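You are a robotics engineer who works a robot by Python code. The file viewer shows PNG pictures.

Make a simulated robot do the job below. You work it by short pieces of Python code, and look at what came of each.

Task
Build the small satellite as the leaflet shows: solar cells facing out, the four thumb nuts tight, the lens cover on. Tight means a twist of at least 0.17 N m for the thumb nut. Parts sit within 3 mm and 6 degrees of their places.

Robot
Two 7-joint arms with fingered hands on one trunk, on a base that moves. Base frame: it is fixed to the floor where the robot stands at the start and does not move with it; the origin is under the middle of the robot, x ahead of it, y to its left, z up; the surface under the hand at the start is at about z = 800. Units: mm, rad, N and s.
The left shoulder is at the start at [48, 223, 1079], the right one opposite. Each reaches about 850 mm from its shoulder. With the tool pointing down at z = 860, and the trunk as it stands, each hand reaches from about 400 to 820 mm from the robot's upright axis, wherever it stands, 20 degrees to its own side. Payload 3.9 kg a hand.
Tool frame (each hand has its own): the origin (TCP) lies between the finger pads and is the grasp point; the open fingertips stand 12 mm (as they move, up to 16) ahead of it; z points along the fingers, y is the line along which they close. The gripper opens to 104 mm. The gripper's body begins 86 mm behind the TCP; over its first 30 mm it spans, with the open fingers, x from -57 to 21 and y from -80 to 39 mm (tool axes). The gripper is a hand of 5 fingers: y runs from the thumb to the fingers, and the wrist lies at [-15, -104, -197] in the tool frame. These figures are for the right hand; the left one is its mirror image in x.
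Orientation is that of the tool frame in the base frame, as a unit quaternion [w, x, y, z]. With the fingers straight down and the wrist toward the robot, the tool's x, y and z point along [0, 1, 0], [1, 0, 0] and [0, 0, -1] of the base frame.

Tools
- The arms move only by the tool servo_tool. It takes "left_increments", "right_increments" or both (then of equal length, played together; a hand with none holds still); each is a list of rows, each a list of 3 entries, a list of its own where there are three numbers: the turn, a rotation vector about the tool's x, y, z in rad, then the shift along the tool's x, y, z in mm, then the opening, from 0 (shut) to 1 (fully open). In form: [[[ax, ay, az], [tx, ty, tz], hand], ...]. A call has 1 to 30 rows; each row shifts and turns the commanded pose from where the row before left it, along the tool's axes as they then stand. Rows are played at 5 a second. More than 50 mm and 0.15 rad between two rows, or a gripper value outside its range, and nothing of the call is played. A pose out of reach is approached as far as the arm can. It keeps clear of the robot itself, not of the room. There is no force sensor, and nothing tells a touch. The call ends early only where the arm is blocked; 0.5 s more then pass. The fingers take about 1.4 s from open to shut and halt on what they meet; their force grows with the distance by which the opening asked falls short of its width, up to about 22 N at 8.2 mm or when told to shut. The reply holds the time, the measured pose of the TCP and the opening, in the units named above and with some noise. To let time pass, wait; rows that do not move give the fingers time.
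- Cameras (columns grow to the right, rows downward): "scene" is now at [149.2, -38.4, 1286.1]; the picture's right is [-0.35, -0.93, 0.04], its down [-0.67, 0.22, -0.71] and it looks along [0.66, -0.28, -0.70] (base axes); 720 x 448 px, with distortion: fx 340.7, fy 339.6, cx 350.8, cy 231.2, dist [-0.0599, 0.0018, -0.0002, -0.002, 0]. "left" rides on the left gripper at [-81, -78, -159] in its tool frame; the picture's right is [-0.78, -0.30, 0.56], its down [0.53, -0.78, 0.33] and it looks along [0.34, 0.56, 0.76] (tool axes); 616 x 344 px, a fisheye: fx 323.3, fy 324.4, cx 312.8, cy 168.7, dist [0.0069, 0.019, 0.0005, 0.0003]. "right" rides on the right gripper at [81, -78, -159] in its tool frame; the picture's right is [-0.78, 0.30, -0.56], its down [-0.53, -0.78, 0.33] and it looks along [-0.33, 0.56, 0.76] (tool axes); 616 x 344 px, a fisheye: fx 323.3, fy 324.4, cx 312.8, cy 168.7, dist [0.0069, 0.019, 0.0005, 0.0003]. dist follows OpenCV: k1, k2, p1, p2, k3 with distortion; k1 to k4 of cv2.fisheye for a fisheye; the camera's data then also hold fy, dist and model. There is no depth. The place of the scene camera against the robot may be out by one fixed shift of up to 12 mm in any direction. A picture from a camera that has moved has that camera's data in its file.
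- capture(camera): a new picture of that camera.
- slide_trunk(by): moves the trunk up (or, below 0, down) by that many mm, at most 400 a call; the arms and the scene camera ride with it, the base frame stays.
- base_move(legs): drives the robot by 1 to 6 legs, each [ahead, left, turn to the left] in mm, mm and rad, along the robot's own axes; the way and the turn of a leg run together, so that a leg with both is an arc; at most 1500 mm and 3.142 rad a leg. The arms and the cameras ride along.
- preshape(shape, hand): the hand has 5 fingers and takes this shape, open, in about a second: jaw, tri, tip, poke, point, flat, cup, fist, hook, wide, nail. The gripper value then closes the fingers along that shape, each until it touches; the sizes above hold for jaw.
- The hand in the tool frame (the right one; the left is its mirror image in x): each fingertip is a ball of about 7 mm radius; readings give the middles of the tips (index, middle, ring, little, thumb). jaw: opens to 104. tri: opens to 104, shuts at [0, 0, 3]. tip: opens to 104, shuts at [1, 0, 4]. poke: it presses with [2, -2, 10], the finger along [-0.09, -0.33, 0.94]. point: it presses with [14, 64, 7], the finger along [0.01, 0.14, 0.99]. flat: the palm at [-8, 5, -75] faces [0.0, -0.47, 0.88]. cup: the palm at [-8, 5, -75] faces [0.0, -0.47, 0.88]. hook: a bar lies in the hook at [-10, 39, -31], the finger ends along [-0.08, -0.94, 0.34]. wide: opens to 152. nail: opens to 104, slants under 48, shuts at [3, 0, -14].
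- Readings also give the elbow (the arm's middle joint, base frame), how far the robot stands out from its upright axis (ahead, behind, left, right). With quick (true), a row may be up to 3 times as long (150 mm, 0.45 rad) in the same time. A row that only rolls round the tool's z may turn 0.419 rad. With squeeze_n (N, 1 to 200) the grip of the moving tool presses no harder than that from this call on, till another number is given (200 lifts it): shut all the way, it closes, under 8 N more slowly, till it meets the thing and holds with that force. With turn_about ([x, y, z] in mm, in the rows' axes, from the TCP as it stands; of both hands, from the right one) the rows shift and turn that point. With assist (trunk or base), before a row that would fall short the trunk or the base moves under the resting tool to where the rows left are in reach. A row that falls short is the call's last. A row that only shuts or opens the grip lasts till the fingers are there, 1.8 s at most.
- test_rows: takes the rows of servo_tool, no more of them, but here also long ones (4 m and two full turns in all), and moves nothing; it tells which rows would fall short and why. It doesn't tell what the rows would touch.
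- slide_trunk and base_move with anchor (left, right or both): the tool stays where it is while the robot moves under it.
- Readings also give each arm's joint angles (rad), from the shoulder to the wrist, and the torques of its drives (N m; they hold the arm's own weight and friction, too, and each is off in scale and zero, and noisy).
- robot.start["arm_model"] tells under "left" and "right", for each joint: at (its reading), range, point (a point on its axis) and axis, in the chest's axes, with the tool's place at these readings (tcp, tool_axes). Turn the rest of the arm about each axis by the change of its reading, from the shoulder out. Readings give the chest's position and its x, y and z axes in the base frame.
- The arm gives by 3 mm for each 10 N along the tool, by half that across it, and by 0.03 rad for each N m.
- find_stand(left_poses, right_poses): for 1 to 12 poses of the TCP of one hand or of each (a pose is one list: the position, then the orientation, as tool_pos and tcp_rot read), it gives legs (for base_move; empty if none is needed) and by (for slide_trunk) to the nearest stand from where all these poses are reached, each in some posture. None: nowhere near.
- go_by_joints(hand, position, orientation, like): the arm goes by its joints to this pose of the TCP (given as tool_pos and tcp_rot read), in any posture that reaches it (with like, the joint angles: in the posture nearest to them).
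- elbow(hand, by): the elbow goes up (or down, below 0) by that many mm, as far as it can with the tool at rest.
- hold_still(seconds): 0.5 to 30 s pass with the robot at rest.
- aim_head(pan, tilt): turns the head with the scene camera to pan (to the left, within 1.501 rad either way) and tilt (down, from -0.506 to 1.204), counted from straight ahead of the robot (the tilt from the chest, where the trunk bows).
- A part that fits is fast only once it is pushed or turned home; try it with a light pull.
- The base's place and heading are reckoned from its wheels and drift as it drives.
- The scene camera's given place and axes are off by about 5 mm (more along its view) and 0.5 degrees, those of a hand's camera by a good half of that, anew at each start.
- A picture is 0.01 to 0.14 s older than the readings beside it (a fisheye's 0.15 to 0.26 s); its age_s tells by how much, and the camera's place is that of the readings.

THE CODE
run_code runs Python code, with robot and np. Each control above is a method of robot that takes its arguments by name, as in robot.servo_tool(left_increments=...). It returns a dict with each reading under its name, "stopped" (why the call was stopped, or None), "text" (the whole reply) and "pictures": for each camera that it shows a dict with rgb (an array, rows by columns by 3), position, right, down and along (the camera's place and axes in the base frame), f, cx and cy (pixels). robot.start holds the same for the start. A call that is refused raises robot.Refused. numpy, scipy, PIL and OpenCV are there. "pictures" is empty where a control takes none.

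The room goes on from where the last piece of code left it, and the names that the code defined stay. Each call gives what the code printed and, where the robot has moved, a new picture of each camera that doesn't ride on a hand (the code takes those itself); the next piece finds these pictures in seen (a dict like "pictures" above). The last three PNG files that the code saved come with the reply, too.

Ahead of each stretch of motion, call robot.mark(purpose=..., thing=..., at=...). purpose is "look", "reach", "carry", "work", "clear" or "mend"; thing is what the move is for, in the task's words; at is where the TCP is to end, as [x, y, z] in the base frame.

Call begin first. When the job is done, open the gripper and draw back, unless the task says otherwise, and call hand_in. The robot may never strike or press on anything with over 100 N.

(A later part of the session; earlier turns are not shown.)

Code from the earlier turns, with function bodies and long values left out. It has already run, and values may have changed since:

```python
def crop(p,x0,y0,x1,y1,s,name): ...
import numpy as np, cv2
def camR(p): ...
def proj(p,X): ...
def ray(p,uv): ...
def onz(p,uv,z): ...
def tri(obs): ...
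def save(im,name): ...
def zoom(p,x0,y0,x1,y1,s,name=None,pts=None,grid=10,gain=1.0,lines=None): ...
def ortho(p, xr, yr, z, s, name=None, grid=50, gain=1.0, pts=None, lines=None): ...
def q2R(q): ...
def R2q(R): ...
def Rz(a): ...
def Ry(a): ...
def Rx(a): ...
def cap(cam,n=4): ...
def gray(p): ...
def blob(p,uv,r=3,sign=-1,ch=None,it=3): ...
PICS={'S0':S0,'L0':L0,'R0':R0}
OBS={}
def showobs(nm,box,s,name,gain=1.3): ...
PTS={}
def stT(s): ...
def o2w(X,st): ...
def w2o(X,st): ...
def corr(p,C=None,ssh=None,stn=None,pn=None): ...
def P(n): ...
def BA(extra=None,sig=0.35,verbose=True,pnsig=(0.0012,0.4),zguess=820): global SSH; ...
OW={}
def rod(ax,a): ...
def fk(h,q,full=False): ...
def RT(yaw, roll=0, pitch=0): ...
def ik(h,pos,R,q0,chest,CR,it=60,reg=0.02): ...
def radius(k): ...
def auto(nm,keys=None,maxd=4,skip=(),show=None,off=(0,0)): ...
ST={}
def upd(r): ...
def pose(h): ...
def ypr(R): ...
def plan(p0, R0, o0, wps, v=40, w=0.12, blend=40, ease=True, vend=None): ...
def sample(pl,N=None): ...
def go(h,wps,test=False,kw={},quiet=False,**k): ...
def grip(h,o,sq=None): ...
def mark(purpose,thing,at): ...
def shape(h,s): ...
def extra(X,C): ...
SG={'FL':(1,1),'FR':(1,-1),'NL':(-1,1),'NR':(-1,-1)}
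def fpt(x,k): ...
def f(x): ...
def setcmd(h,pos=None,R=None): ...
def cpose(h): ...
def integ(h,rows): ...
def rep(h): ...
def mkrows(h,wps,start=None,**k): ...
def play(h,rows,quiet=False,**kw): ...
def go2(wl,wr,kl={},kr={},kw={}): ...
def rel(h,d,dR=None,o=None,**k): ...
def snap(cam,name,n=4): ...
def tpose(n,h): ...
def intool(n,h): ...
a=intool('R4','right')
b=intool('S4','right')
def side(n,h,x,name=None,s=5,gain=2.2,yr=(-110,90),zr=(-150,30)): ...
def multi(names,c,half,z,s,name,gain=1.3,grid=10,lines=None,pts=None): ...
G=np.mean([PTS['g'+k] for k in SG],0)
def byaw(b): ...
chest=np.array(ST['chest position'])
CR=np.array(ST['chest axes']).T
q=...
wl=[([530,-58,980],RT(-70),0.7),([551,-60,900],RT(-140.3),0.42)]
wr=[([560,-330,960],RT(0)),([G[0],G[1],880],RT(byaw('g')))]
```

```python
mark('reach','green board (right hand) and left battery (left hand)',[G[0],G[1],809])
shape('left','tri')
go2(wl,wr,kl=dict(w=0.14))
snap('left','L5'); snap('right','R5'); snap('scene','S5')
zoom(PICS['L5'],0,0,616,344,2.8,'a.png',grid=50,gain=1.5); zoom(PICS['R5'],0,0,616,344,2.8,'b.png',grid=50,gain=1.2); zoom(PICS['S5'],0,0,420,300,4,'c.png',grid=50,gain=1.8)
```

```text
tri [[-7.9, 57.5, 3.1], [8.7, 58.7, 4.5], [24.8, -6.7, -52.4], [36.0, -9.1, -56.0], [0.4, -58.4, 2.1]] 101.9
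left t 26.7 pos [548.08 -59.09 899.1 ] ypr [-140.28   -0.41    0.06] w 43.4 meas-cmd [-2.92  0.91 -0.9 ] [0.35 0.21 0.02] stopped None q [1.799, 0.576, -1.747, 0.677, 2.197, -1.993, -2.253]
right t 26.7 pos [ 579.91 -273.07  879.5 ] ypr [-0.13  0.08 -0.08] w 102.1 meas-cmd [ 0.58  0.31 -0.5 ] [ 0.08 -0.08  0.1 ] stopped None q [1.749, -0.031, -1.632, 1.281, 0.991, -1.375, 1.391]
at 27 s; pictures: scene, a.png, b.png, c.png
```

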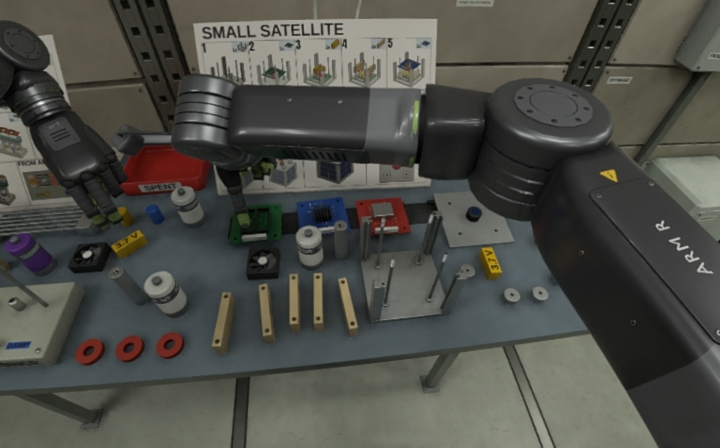

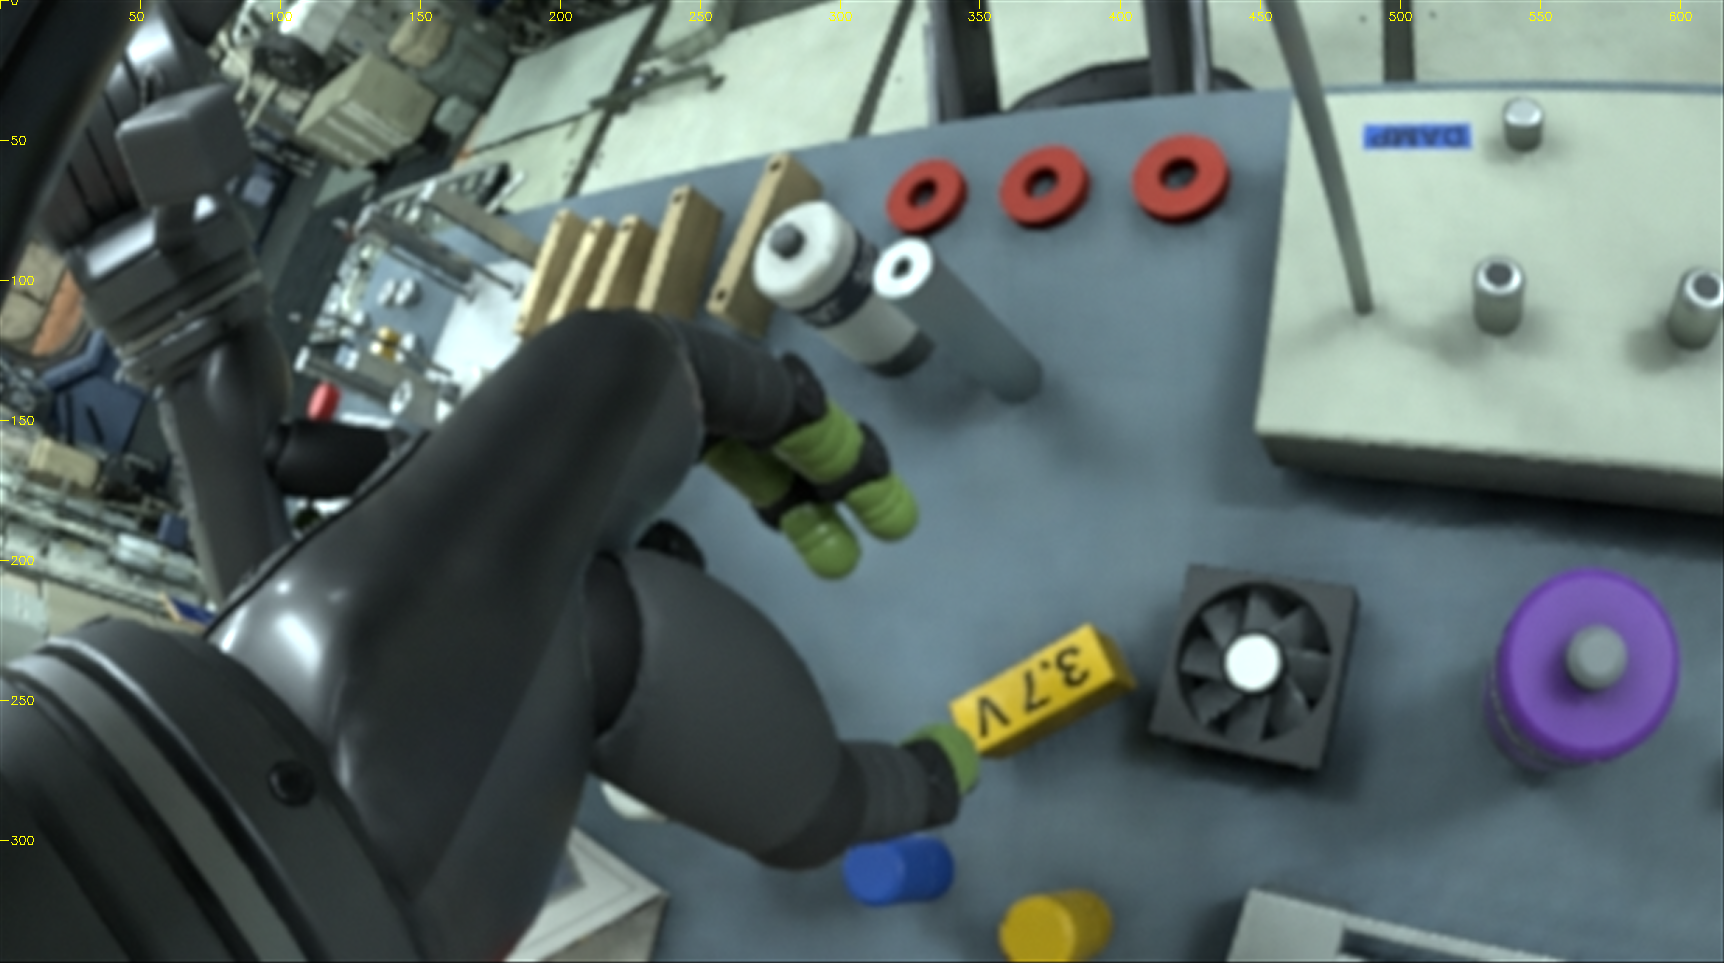

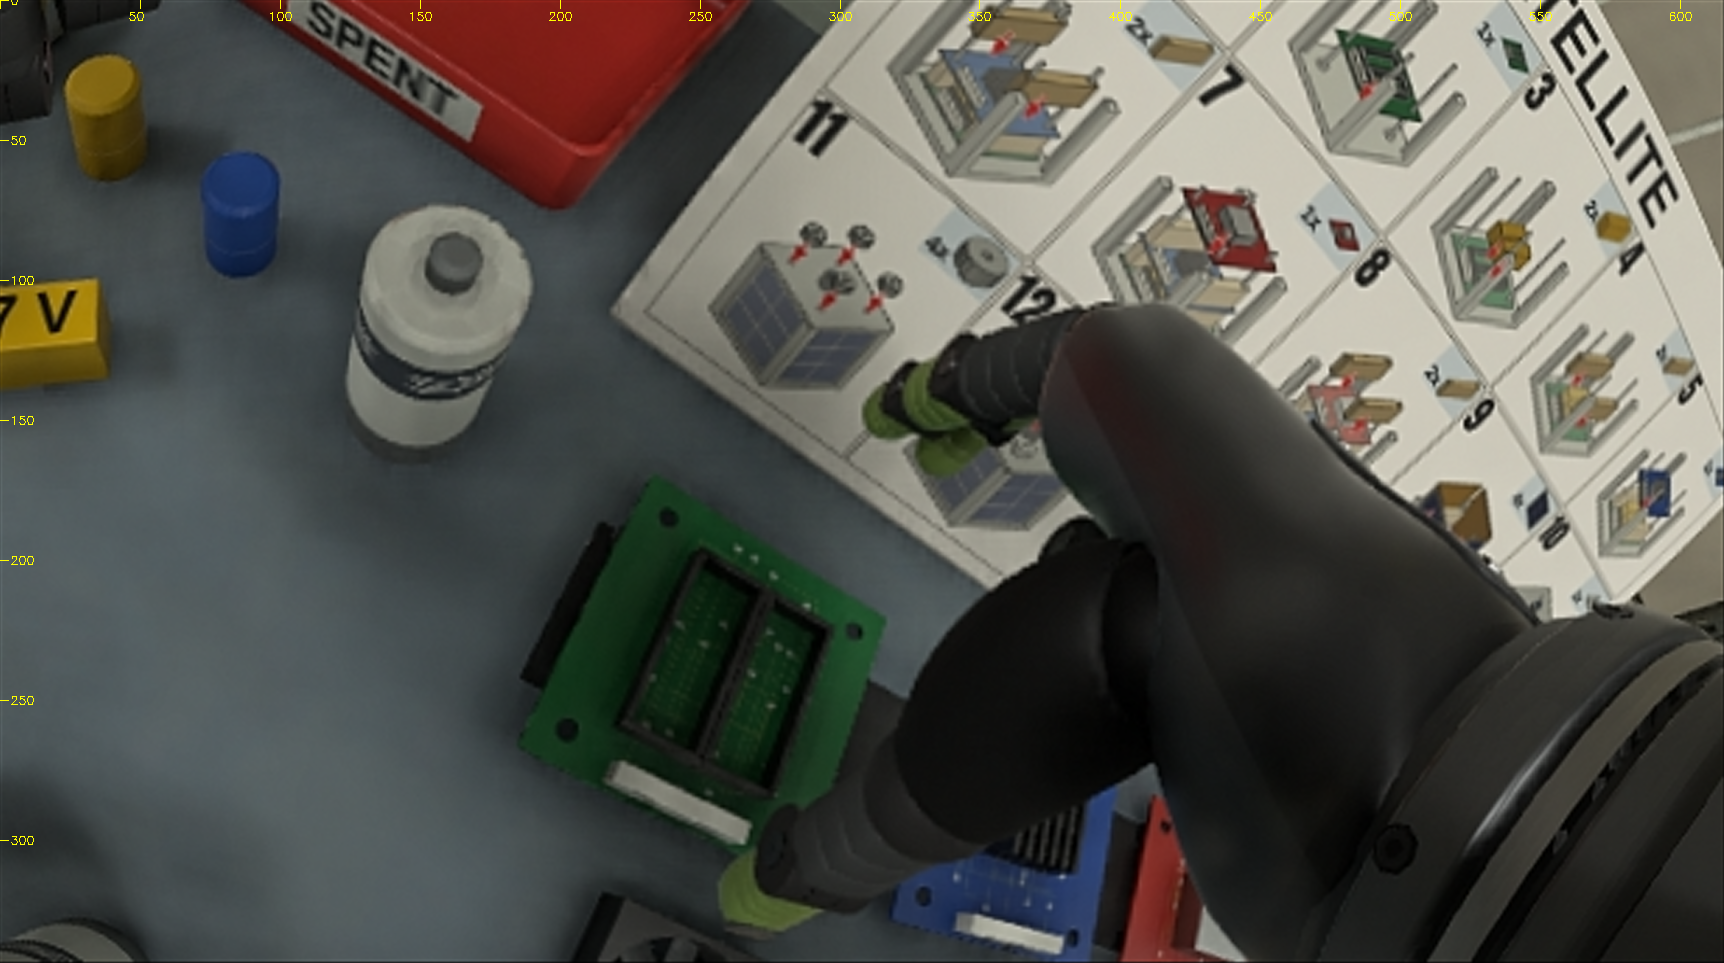

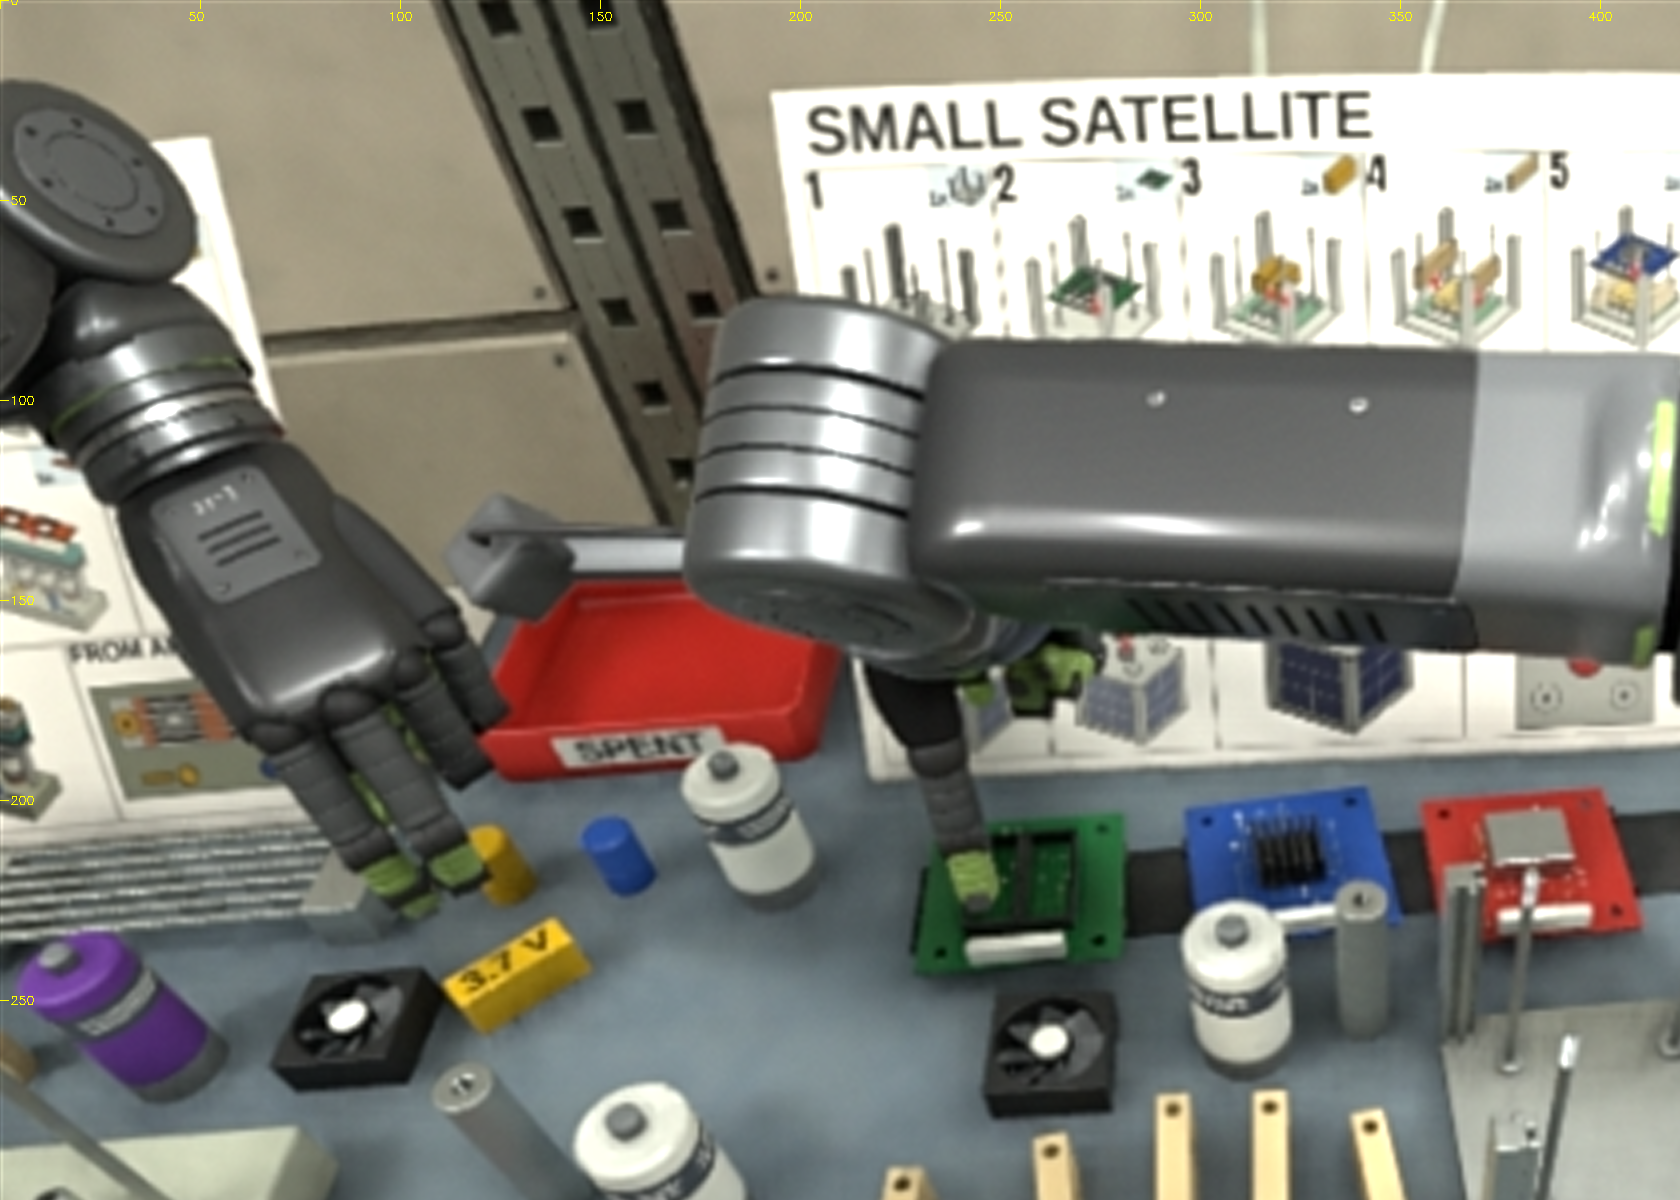

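```python
for n in ['R5','L5','S5']: auto(n)
OBS.pop(('S5','bNL'),None)
OW.update({'tube1':0.3,'tube2':0.4})
sol=BA(extra,pnsig=(0.0018,0.5))
cs={k:tri([(P('S0'),u),(P('S2'),v)])[0] for k,(u,v) in {'TL':((305,52.5),(192.5,24.5)),'TR':((492.5,43.5),(434.5,19.5)),'BR':((495,177.5),(429,185.5)),'BL':((328,207),(217,195.5))}.items()}
print(cs)
def leaf(n,u0,u1,v0,v1,s,name,gain=1.3):
    ex=cs['TR']-cs['TL']; ey=cs['BR']-cs['TR']; W=np.linalg.norm(ex); H=np.linalg.norm(ey)
    U,V=np.meshgrid(np.arange(u0*W,u1*W,1/s)/W,np.arange(v0*H,v1*H,1/s)/H)
    uv=proj(P(n),cs['TL']+U[...,None]*ex+V[...,None]*ey).astype(np.float32)
    save(cv2.remap(PICS[n]['rgb'],uv[...,0],uv[...,1],cv2.INTER_CUBIC)*gain,name)
leaf('R5',0,0.62,0.1,0.72,6,'a.png'); leaf('R5',0.55,1,0.1,0.72,6,'b.png')
```

```text
R5 [('bNL', [0.8, -0.4]), ('bNR', [0.9, -0.9]), ('gFL', [0.3, -0.9]), ('gFR', [2.1, -0.8]), ('gNL', [0.7, -0.6]), ('rFL', [1.5, -1.0])]
L5 [('fan2', [-2.1, -2.9]), ('sp1a', [0.4, -0.9]), ('sp1b', [-0.2, -0.5]), ('tube1', [-0.9, -2.6]), ('n3', [2.2, 3.4])]
S5 [('bFL', [0.2, 0.3]), ('bFR', [0.0, -0.1]), ('bNL', [1.9, -1.6]), ('fan1', [0.1, 0.0]), ('fan2', [-0.2, 0.3]), ('gFR', [-0.3, 0.1]), ('gNL', [0.3, -0.1]), ('gNR', [-0.1, 0.1]), ('n1', [0.2, 0.0]), ('n2', [0.1, 0.0]), ('rFL', [0.1, -0.1]), ('rNR', [-0.1, -0.1]), ('sp1a', [-0.0, 0.1]), ('sp1b', [0.0, 0.1]), ('sp2a', [0.1, 0.1]), ('sp2b', [0.2, 0.1]), ('sp3a', [0.0, 0.1]), ('sp3b', [0.0, 0.1]), ('sp4a', [-0.1, 0.1]), ('sp4b', [0.0, -0.0]), ('sp5a', [-0.0, 0.1]), ('sp5b', [0.1, 0.1]), ('tFL', [0.0, -0.1]), ('tNL', [-0.0, -0.0]), ('tNR', [0.0, 0.0]), ('tube1', [0.3, -0.2]), ('tube2', [-0.8, -0.0]), ('n3', [0.0, -0.0])]
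cost 63.74562278525735 nobs 293
scene rot mrad [-7.48 -8.02  4.61] t [-0.87  0.56  6.8 ]
left rot mrad [-1.16 -5.51 -0.54] t [ 1.57  0.12 -3.52]
right rot mrad [-0.98  2.93  4.8 ] t [ 0.5   0.69 -4.5 ]
ssh [-2.19  3.27 -6.1 ] {0: array([0., 0., 0.]), 1: array([-0.67, -1.43, -0.22])}
L0 rms 0.16 pn [-0.14 -0.83  0.47  0.13  0.04  0.12] []
L2 rms 0.12 pn [-0.45  1.03  1.28 -0.11 -0.11  0.01] []
L5 rms 0.82 pn [-1.55 -0.43 -1.17  0.05  0.07 -0.15] [('n3', [-0.2, -2.4])]
R0 rms 0.12 pn [ 1.13 -1.   -0.51 -0.04  0.    0.04] []
R2 rms 0.14 pn [-0.73 -0.68  0.22 -0.01 -0.19  0.08] []
R3 rms 0.15 pn [ 0.09  2.21  0.09 -0.45  0.39  0.07] []
R4 rms 0.20 pn [-1.48 -2.29  0.33  0.56 -0.11  0.24] []
R5 rms 0.34 pn [ 1.02  1.28 -1.18 -0.12 -0.12 -0.37] [('gFR', [-1.0, -0.0])]
S0 rms 0.13 pn [ 0.21 -0.03 -0.23 -0.1   0.    0.17] []
S1 rms 0.18 pn [ 0.75  0.34  0.12  0.01 -0.04  0.08] []
S2 rms 0.14 pn [ 0.06 -0.03 -0.05  0.07  0.   -0.08] []
S3 rms 0.15 pn [ 0.12 -0.13  0.13  0.03  0.01 -0.1 ] []
S4 rms 0.13 pn [ 0.07 -0.24  0.17 -0.05  0.01 -0.05] []
S5 rms 0.17 pn [ 0.14 -0.01 -0.1   0.03  0.04 -0.06] []
{'TL': array([ 813.72, -201.65, 1066.31]), 'TR': array([ 793.35, -618.9 , 1065.58]), 'BR': array([ 647.06, -613.68,  804.43]), 'BL': array([ 659.99, -194.6 ,  810.61])}
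at 27 s; pictures: a.png, b.png
```

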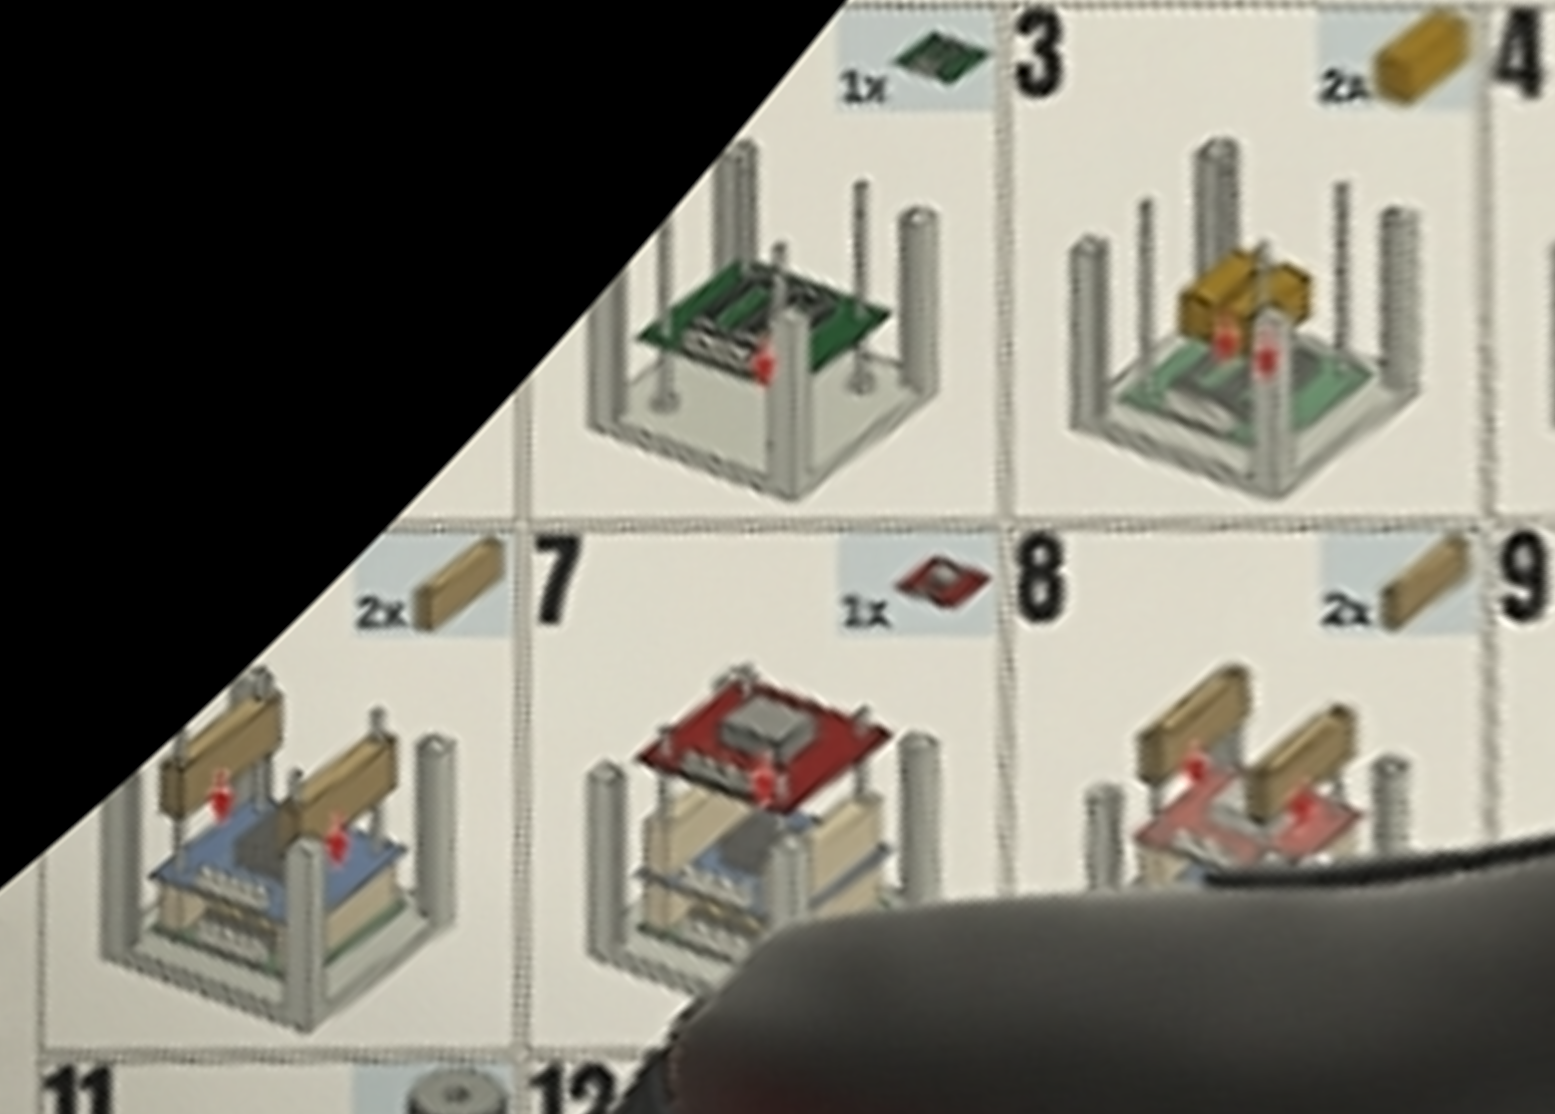

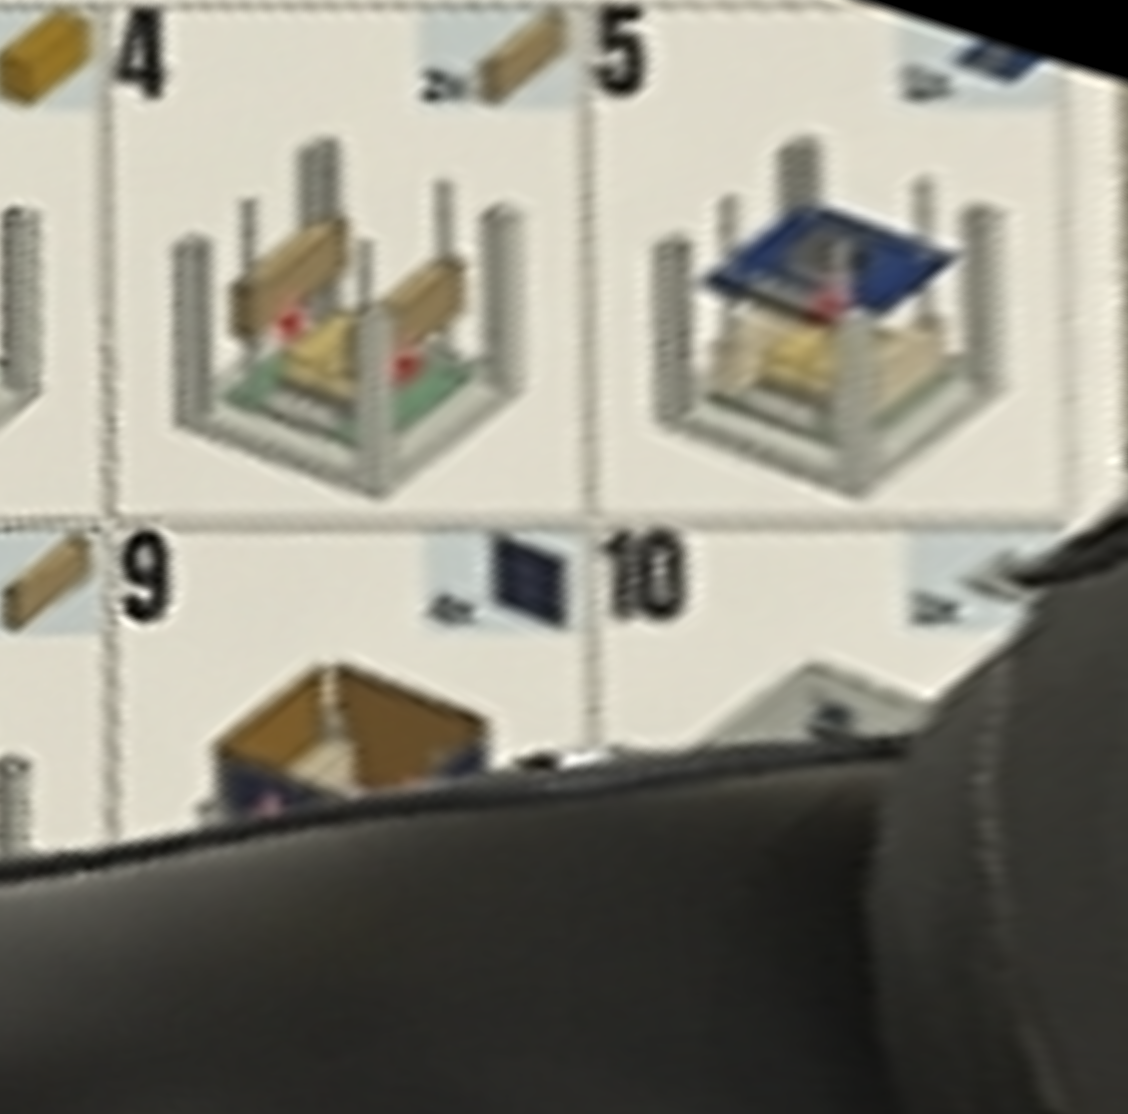

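```python
OBS.pop(('L5','n3'),None); OW[('R5','gFR')]=0.3
sol=BA(extra,pnsig=(0.0018,0.5))
a=intool('L5','left'); b=intool('S5','left'); print(a['position'],b['position'])
T=np.array(ST['left_fingertips']); print(T)
zoom(PICS['L5'],180,100,380,320,5,'a.png',gain=2.4,pts=proj(a,T),grid=10)
zoom(PICS['S5'],20,100,150,240,8,'b.png',gain=2.5,pts=proj(b,T))
c=intool('L5','right'); print(c['position'])
side('L5','right',0,'c.png',zr=(-200,30),yr=(-150,90),s=4,gain=2.5)
```

```text
cost 45.39709039149883 nobs 292
scene rot mrad [-7.24 -7.89  4.25] t [-0.76  0.69  6.73]
left rot mrad [-2.71 -2.34 -2.29] t [ 0.75 -0.1  -2.28]
right rot mrad [-0.82  3.07  4.91] t [ 0.5   1.04 -3.9 ]
ssh [-2.13  3.08 -6.62] {0: array([0., 0., 0.]), 1: array([-0.57, -1.56,  0.17])}
L0 rms 0.16 pn [ 0.09 -0.79  0.08  0.14  0.03  0.01] []
L2 rms 0.13 pn [-0.02  0.99  0.62 -0.1  -0.07 -0.1 ] []
L5 rms 0.24 pn [-0.28  0.    0.12  0.05  0.06  0.09] []
R0 rms 0.12 pn [ 0.81 -0.97 -0.13 -0.05 -0.06  0.03] []
R2 rms 0.12 pn [-0.47 -0.39 -0.24 -0.03 -0.11  0.07] []
R3 rms 0.15 pn [ 0.02  2.22  0.15 -0.45  0.36  0.04] []
R4 rms 0.20 pn [-1.54 -2.29  0.35  0.56 -0.13  0.23] []
R5 rms 0.42 pn [ 1.21  0.89 -1.19 -0.1  -0.1  -0.33] [('gFR', [-1.3, -0.0])]
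S0 rms 0.12 pn [ 0.16  0.05 -0.11 -0.09  0.08  0.1 ] []
S1 rms 0.19 pn [ 0.52  0.29  0.15 -0.01 -0.06  0.07] [('tube1', [0.6, -0.8])]
S2 rms 0.14 pn [ 0.09  0.01 -0.08  0.07 -0.02 -0.06] []
S3 rms 0.15 pn [ 0.15 -0.1   0.1   0.02 -0.01 -0.08] []
S4 rms 0.13 pn [ 0.1  -0.2   0.14 -0.05 -0.01 -0.03] []
S5 rms 0.16 pn [ 0.16  0.02 -0.13  0.03  0.02 -0.04] []
[ -82.07  -79.33 -160.99] [   1.71  511.79 -364.75]
[[ -7.7  29.1   3.8]
 [  8.8  28.4   3.7]
 [ 24.9  -7.4 -54.4]
 [ 35.4  -7.8 -62.3]
 [  0.6 -29.8   3.2]]
[ 327.01  -23.13 -180.82]
at 27 s; pictures: a.png, b.png, c.png
```

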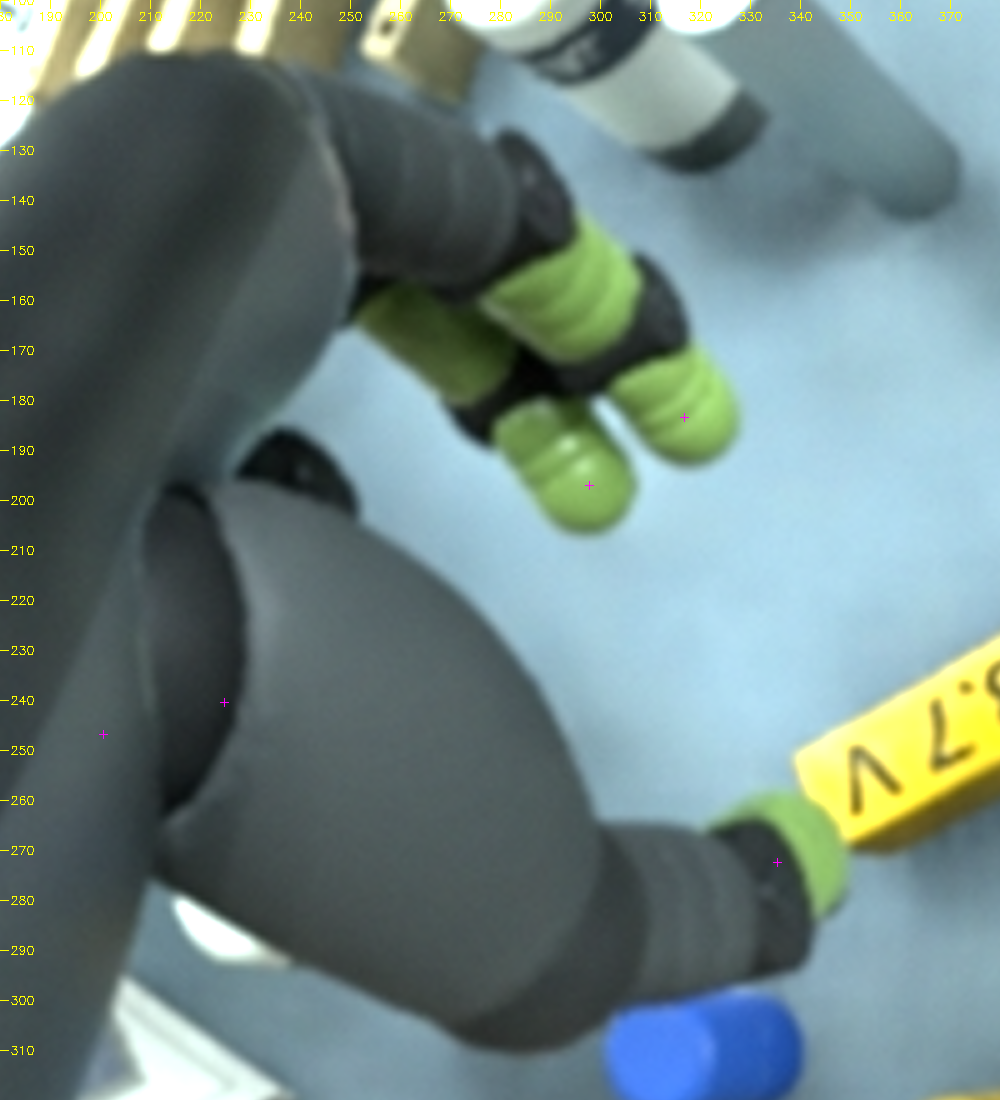

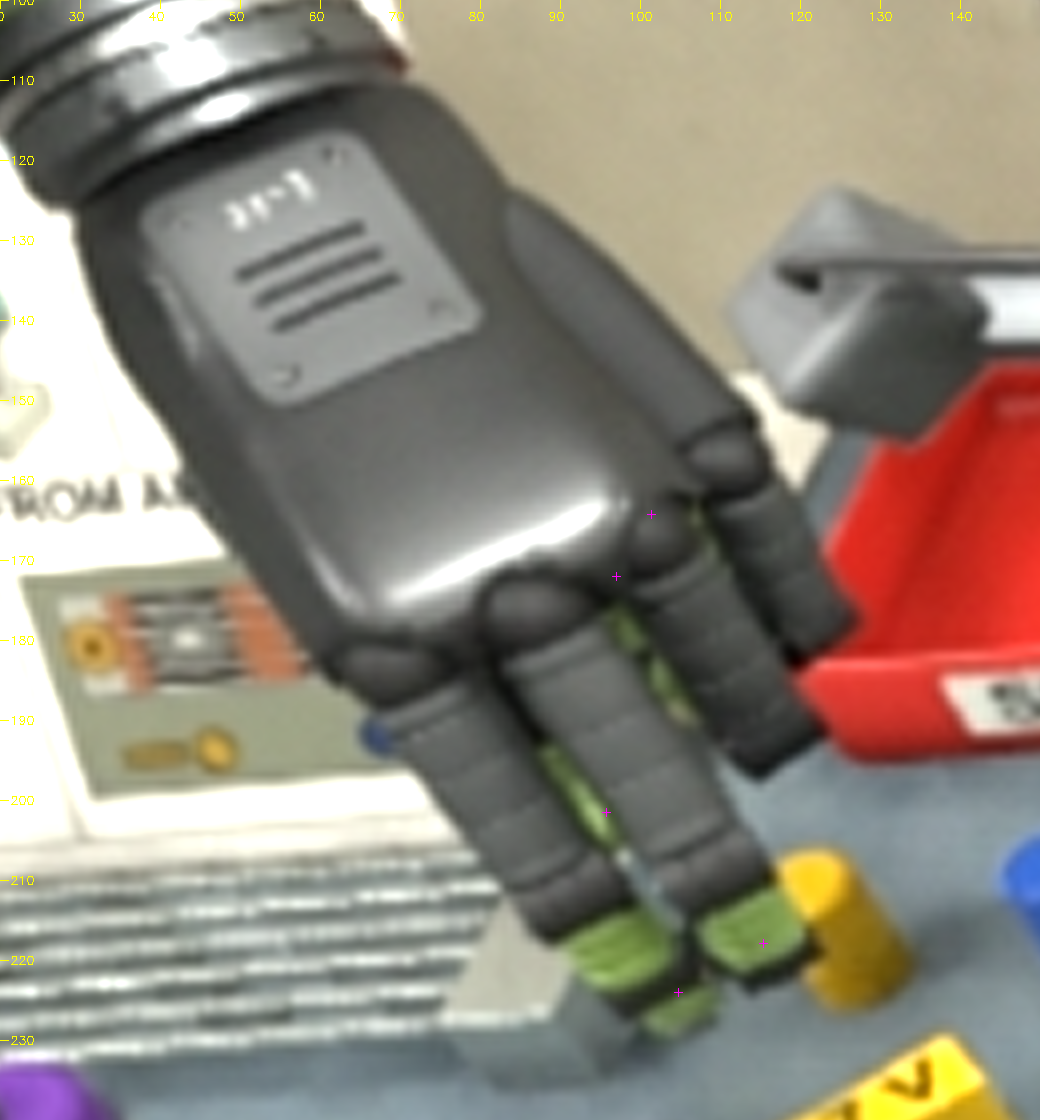

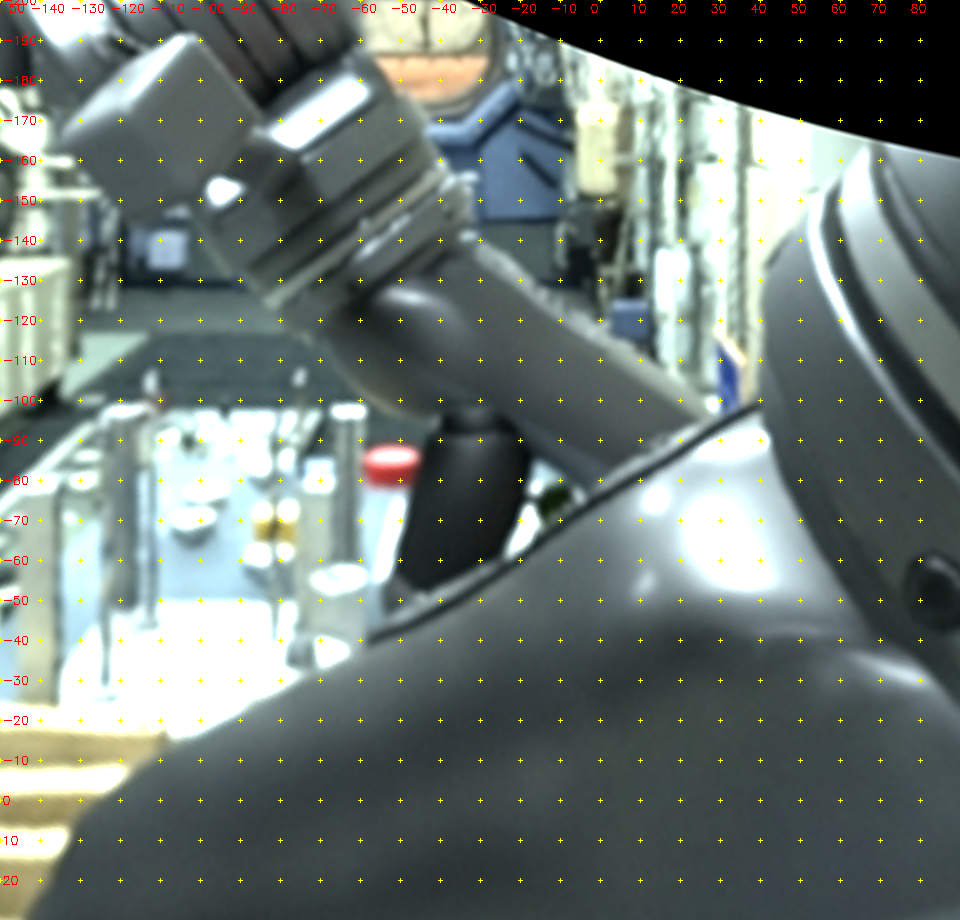

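```python
for k,(u,v) in {'index PIP side':((286.5,136),(85.5,211)),'index DIP side':((312,160),(96.5,222.5)),'ring PIP side':((240,194),(111,193))}.items():
    print(k,*tri([(a,u),(b,v)]))
def ony(q,uv,y):
    v=ray(q,uv); o=q['position']; return o+v*((y-o[1])/v[1])
for k,uv in {'iMCP':(69.5,183),'mMCP':(87.5,176),'rMCP':(103,167),'lMCP':(110.5,157.5),'rPIP':(117,190),'lPIP':(121.5,176.5),'rPIPbottom':(119,194.5),'lPIPbottom':(124,180.5),'iPIP':(91,210),'mPIP':(109.5,205.5),'palm edge little':(84,124),'lmeta out':(114,152),'palm edge index':(44,160)}.items():
    print(k,[ony(b,uv,y).round(1).tolist() for y in (0,20,40)])
```

```text
index PIP side [-17.66  39.74 -37.54] [[-1.85, 1.34], [-0.68, 0.74]]
index DIP side [-15.62  36.27 -10.27] [[-1.19, 0.87], [-0.47, 0.5]]
ring PIP side [ 23.38  26.54 -36.29] [[0.37, -0.23], [0.09, -0.16]]
iMCP [[-12.0, 0.0, -61.7], [-11.5, 20.0, -73.5], [-11.0, 40.0, -85.4]]
mMCP [[11.5, -0.0, -59.6], [11.1, 20.0, -71.5], [10.7, 40.0, -83.4]]
rMCP [[34.7, 0.0, -61.9], [33.4, 20.0, -73.8], [32.2, 40.0, -85.6]]
lMCP [[49.8, 0.0, -70.3], [47.9, 20.0, -81.9], [46.0, 40.0, -93.4]]
rPIP [[33.6, -0.0, -18.1], [32.3, 20.0, -31.7], [31.1, 40.0, -45.2]]
lPIP [[49.0, -0.0, -35.3], [47.2, 20.0, -48.2], [45.3, 40.0, -61.1]]
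rPIPbottom [[32.5, 0.0, -9.5], [31.3, 20.0, -23.4], [30.1, 40.0, -37.3]]
lPIPbottom [[49.1, 0.0, -27.4], [47.2, 20.0, -40.6], [45.4, 40.0, -53.7]]
iPIP [[-11.4, 0.0, -7.8], [-10.8, 20.0, -21.7], [-10.3, 40.0, -35.7]]
mPIP [[12.7, -0.0, 0.2], [12.3, 20.0, -14.1], [11.8, 40.0, -28.3]]
palm edge little [[43.4, 0.0, -128.3], [41.7, 20.0, -137.5], [40.1, 40.0, -146.8]]
lmeta out [[57.6, 0.0, -75.8], [55.4, 20.0, -87.1], [53.2, 40.0, -98.3]]
palm edge index [[-19.4, -0.0, -105.6], [-18.6, 20.0, -115.7], [-17.8, 40.0, -125.8]]
at 27 s; pictures: none, as the robot has not moved
```

```python
ims=[]
for n,box in [('S3',(470,125,530,185)),('S4',(445,95,505,155)),('S5',(230,140,290,200))]:
    q=intool(n,'right'); print(n,q['position']); T=np.array(PICS[n]['state']['right_fingertips'])
    ims.append(zoom(PICS[n],*box,10,gain=3,pts=proj(q,T)))
save(np.hstack(ims),'a.png')
```

```text
Traceback (most recent call last):
  File "code27", line 4, in <module>
    q=intool(n,'right'); print(n,q['position']); T=np.array(PICS[n]['state']['right_fingertips'])
KeyError: 'state'
at 27 s; pictures: none, as the robot has not moved
```

```python
PICS['S3']['state']={'right_tool_pos':w2o(np.array([448.13,-559.52,997.]),1).tolist(),'right_tcp_rot':R2q(RT(0)),'right_fingertips':PICS['S4']['state']['right_fingertips']}
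ims=[]
for n,box in [('S3',(465,120,525,180)),('S4',(445,95,505,155)),('S5',(230,140,290,200))]:
    q=intool(n,'right'); print(n,q['position']); T=np.array(PICS[n]['state']['right_fingertips'])
    ims.append(zoom(PICS[n],*box,10,gain=3,pts=proj(q,T)))
save(np.hstack(ims),'a.png')
```

```text
S3 [ 168.54 -293.66 -267.35]
S4 [ 148.44 -328.74 -259.52]
S5 [-117.06 -422.2  -384.54]
at 27 s; pictures: a.png
```

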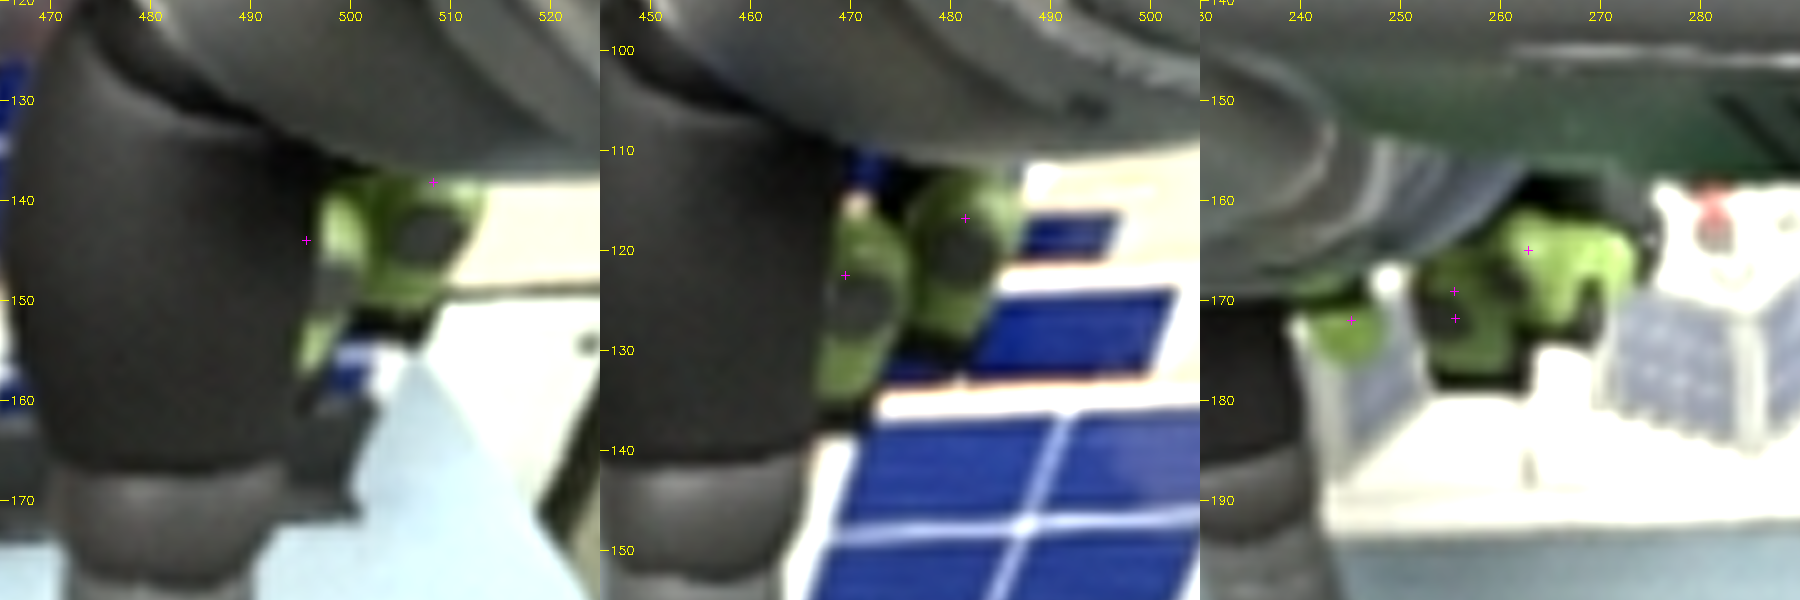

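```python
a=intool('S4','right'); b=intool('S5','right')
print(tri([(a,(478.7,126)),(b,(265.5,170.5))]), tri([(a,(469,133.5)),(b,(258,174))]))
G=np.mean([PTS['g'+k] for k in SG],0); gy=byaw('g'); print(G,gy)
ortho(P('R5'),(G[0]-55,G[0]+55),(G[1]-55,G[1]+55),G[2],9,'a.png',grid=10,gain=1.8,pts=[PTS['g'+k] for k in SG])
ortho(P('R3'),(760-110,760+90),(-720-100,-720+100),900,4,'b.png',grid=20,gain=1.3)
```

```text
(array([-38.7 ,  -5.23, -48.53]), [[-0.03, -0.23], [0.04, 0.17]]) (array([-26.97,  -8.42, -43.19]), [[-0.24, -1.71], [0.32, 1.26]])
[ 578.94 -273.75  810.35] -0.21441269282912334
at 27 s; pictures: a.png, b.png
```

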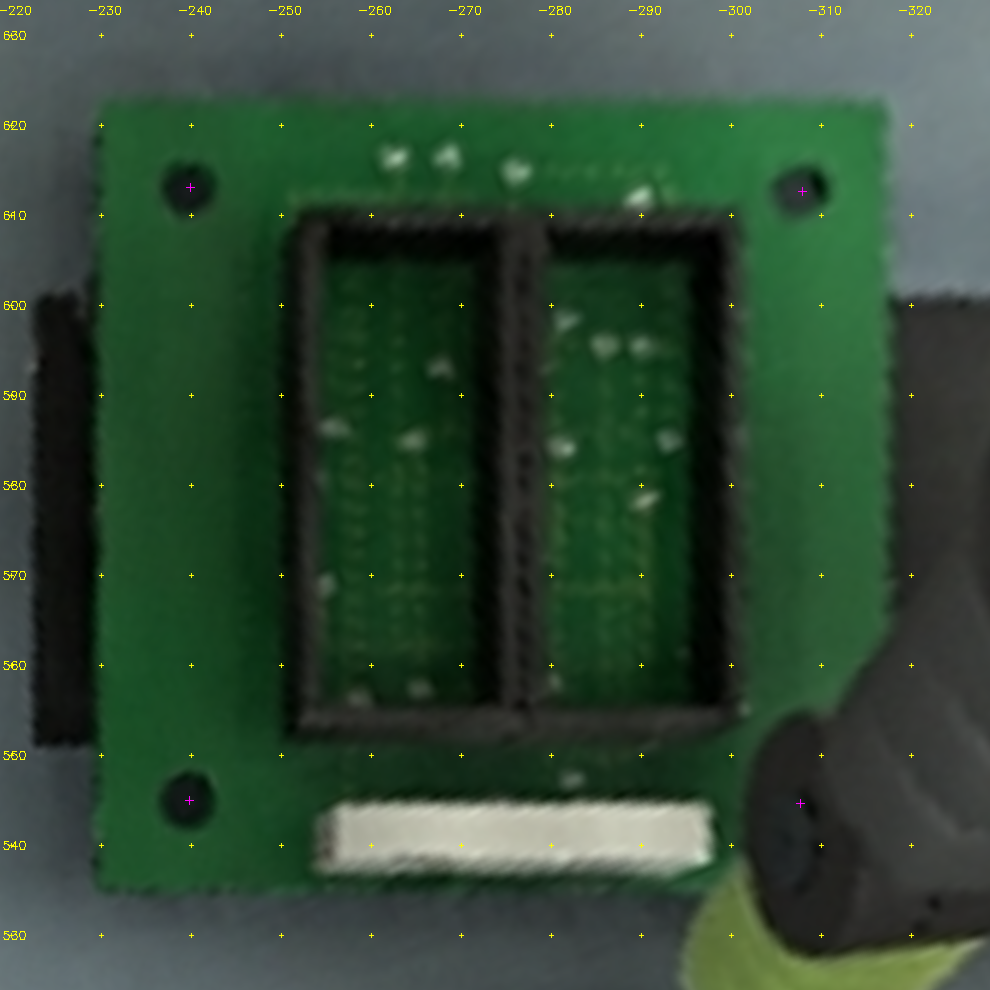

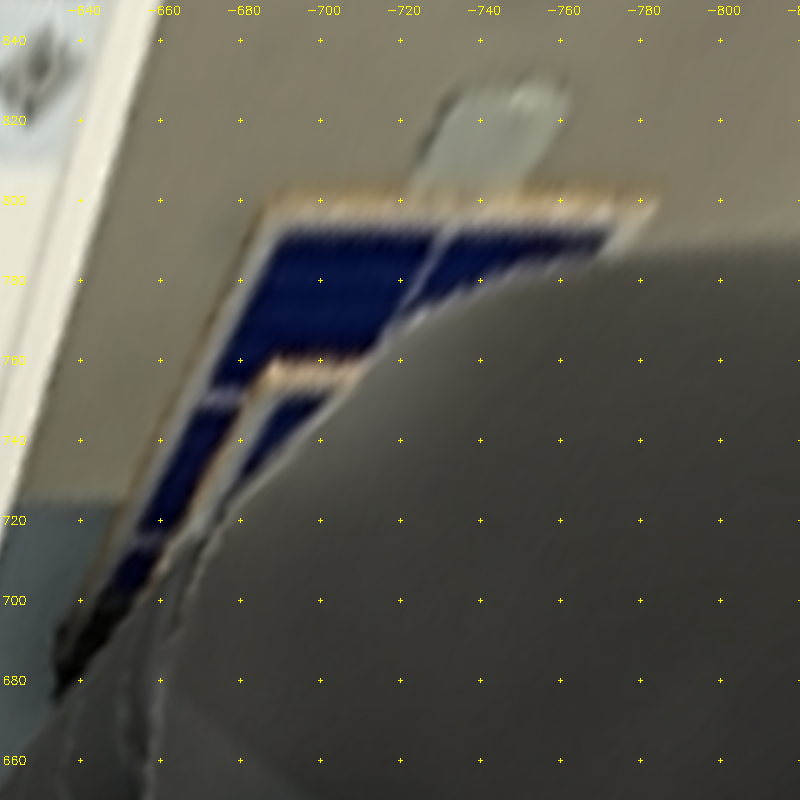

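```python
mark('reach','green board',[G[0],G[1]+9,813.5])
go('right',[([G[0],G[1]+9,840],RT(gy),0.96,30),([G[0],G[1]+9,813.7],None,0.96,14)],blend=12)
snap('right','R6a'); 
grip('right',0.6,sq=10)
snap('right','R6'); snap('scene','S6'); snap('left','L6')
zoom(PICS['R6'],150,100,450,344,4.5,'a.png',grid=20,gain=1.8); zoom(PICS['S6'],205,180,305,270,10,'b.png',gain=1.8)
```

```text
right t 28.1 pos [ 580.89 -264.53  814.2 ] ypr [-0.15  0.    0.  ] w 95.5 meas-cmd [1.95 0.22 0.5 ] [0.   0.   0.06] stopped None q [1.58, -0.065, -1.613, 1.227, 0.824, -1.346, 1.396]
right t 29.0 pos [ 580.89 -264.23  814.5 ] ypr [-0.15  0.08 -0.08] w 83.9 meas-cmd [1.95 0.52 0.8 ] [ 0.08 -0.08  0.06] stopped None q [1.581, -0.065, -1.613, 1.227, 0.826, -1.347, 1.396]
[[9.2, 47.7, 4.5], [-8.9, 49.8, 3.5], [-24.5, -7.4, -56.6], [-36.4, -7.9, -62.7], [0.3, -49.8, 2.7]]
at 29 s; pictures: scene, a.png, b.png
```

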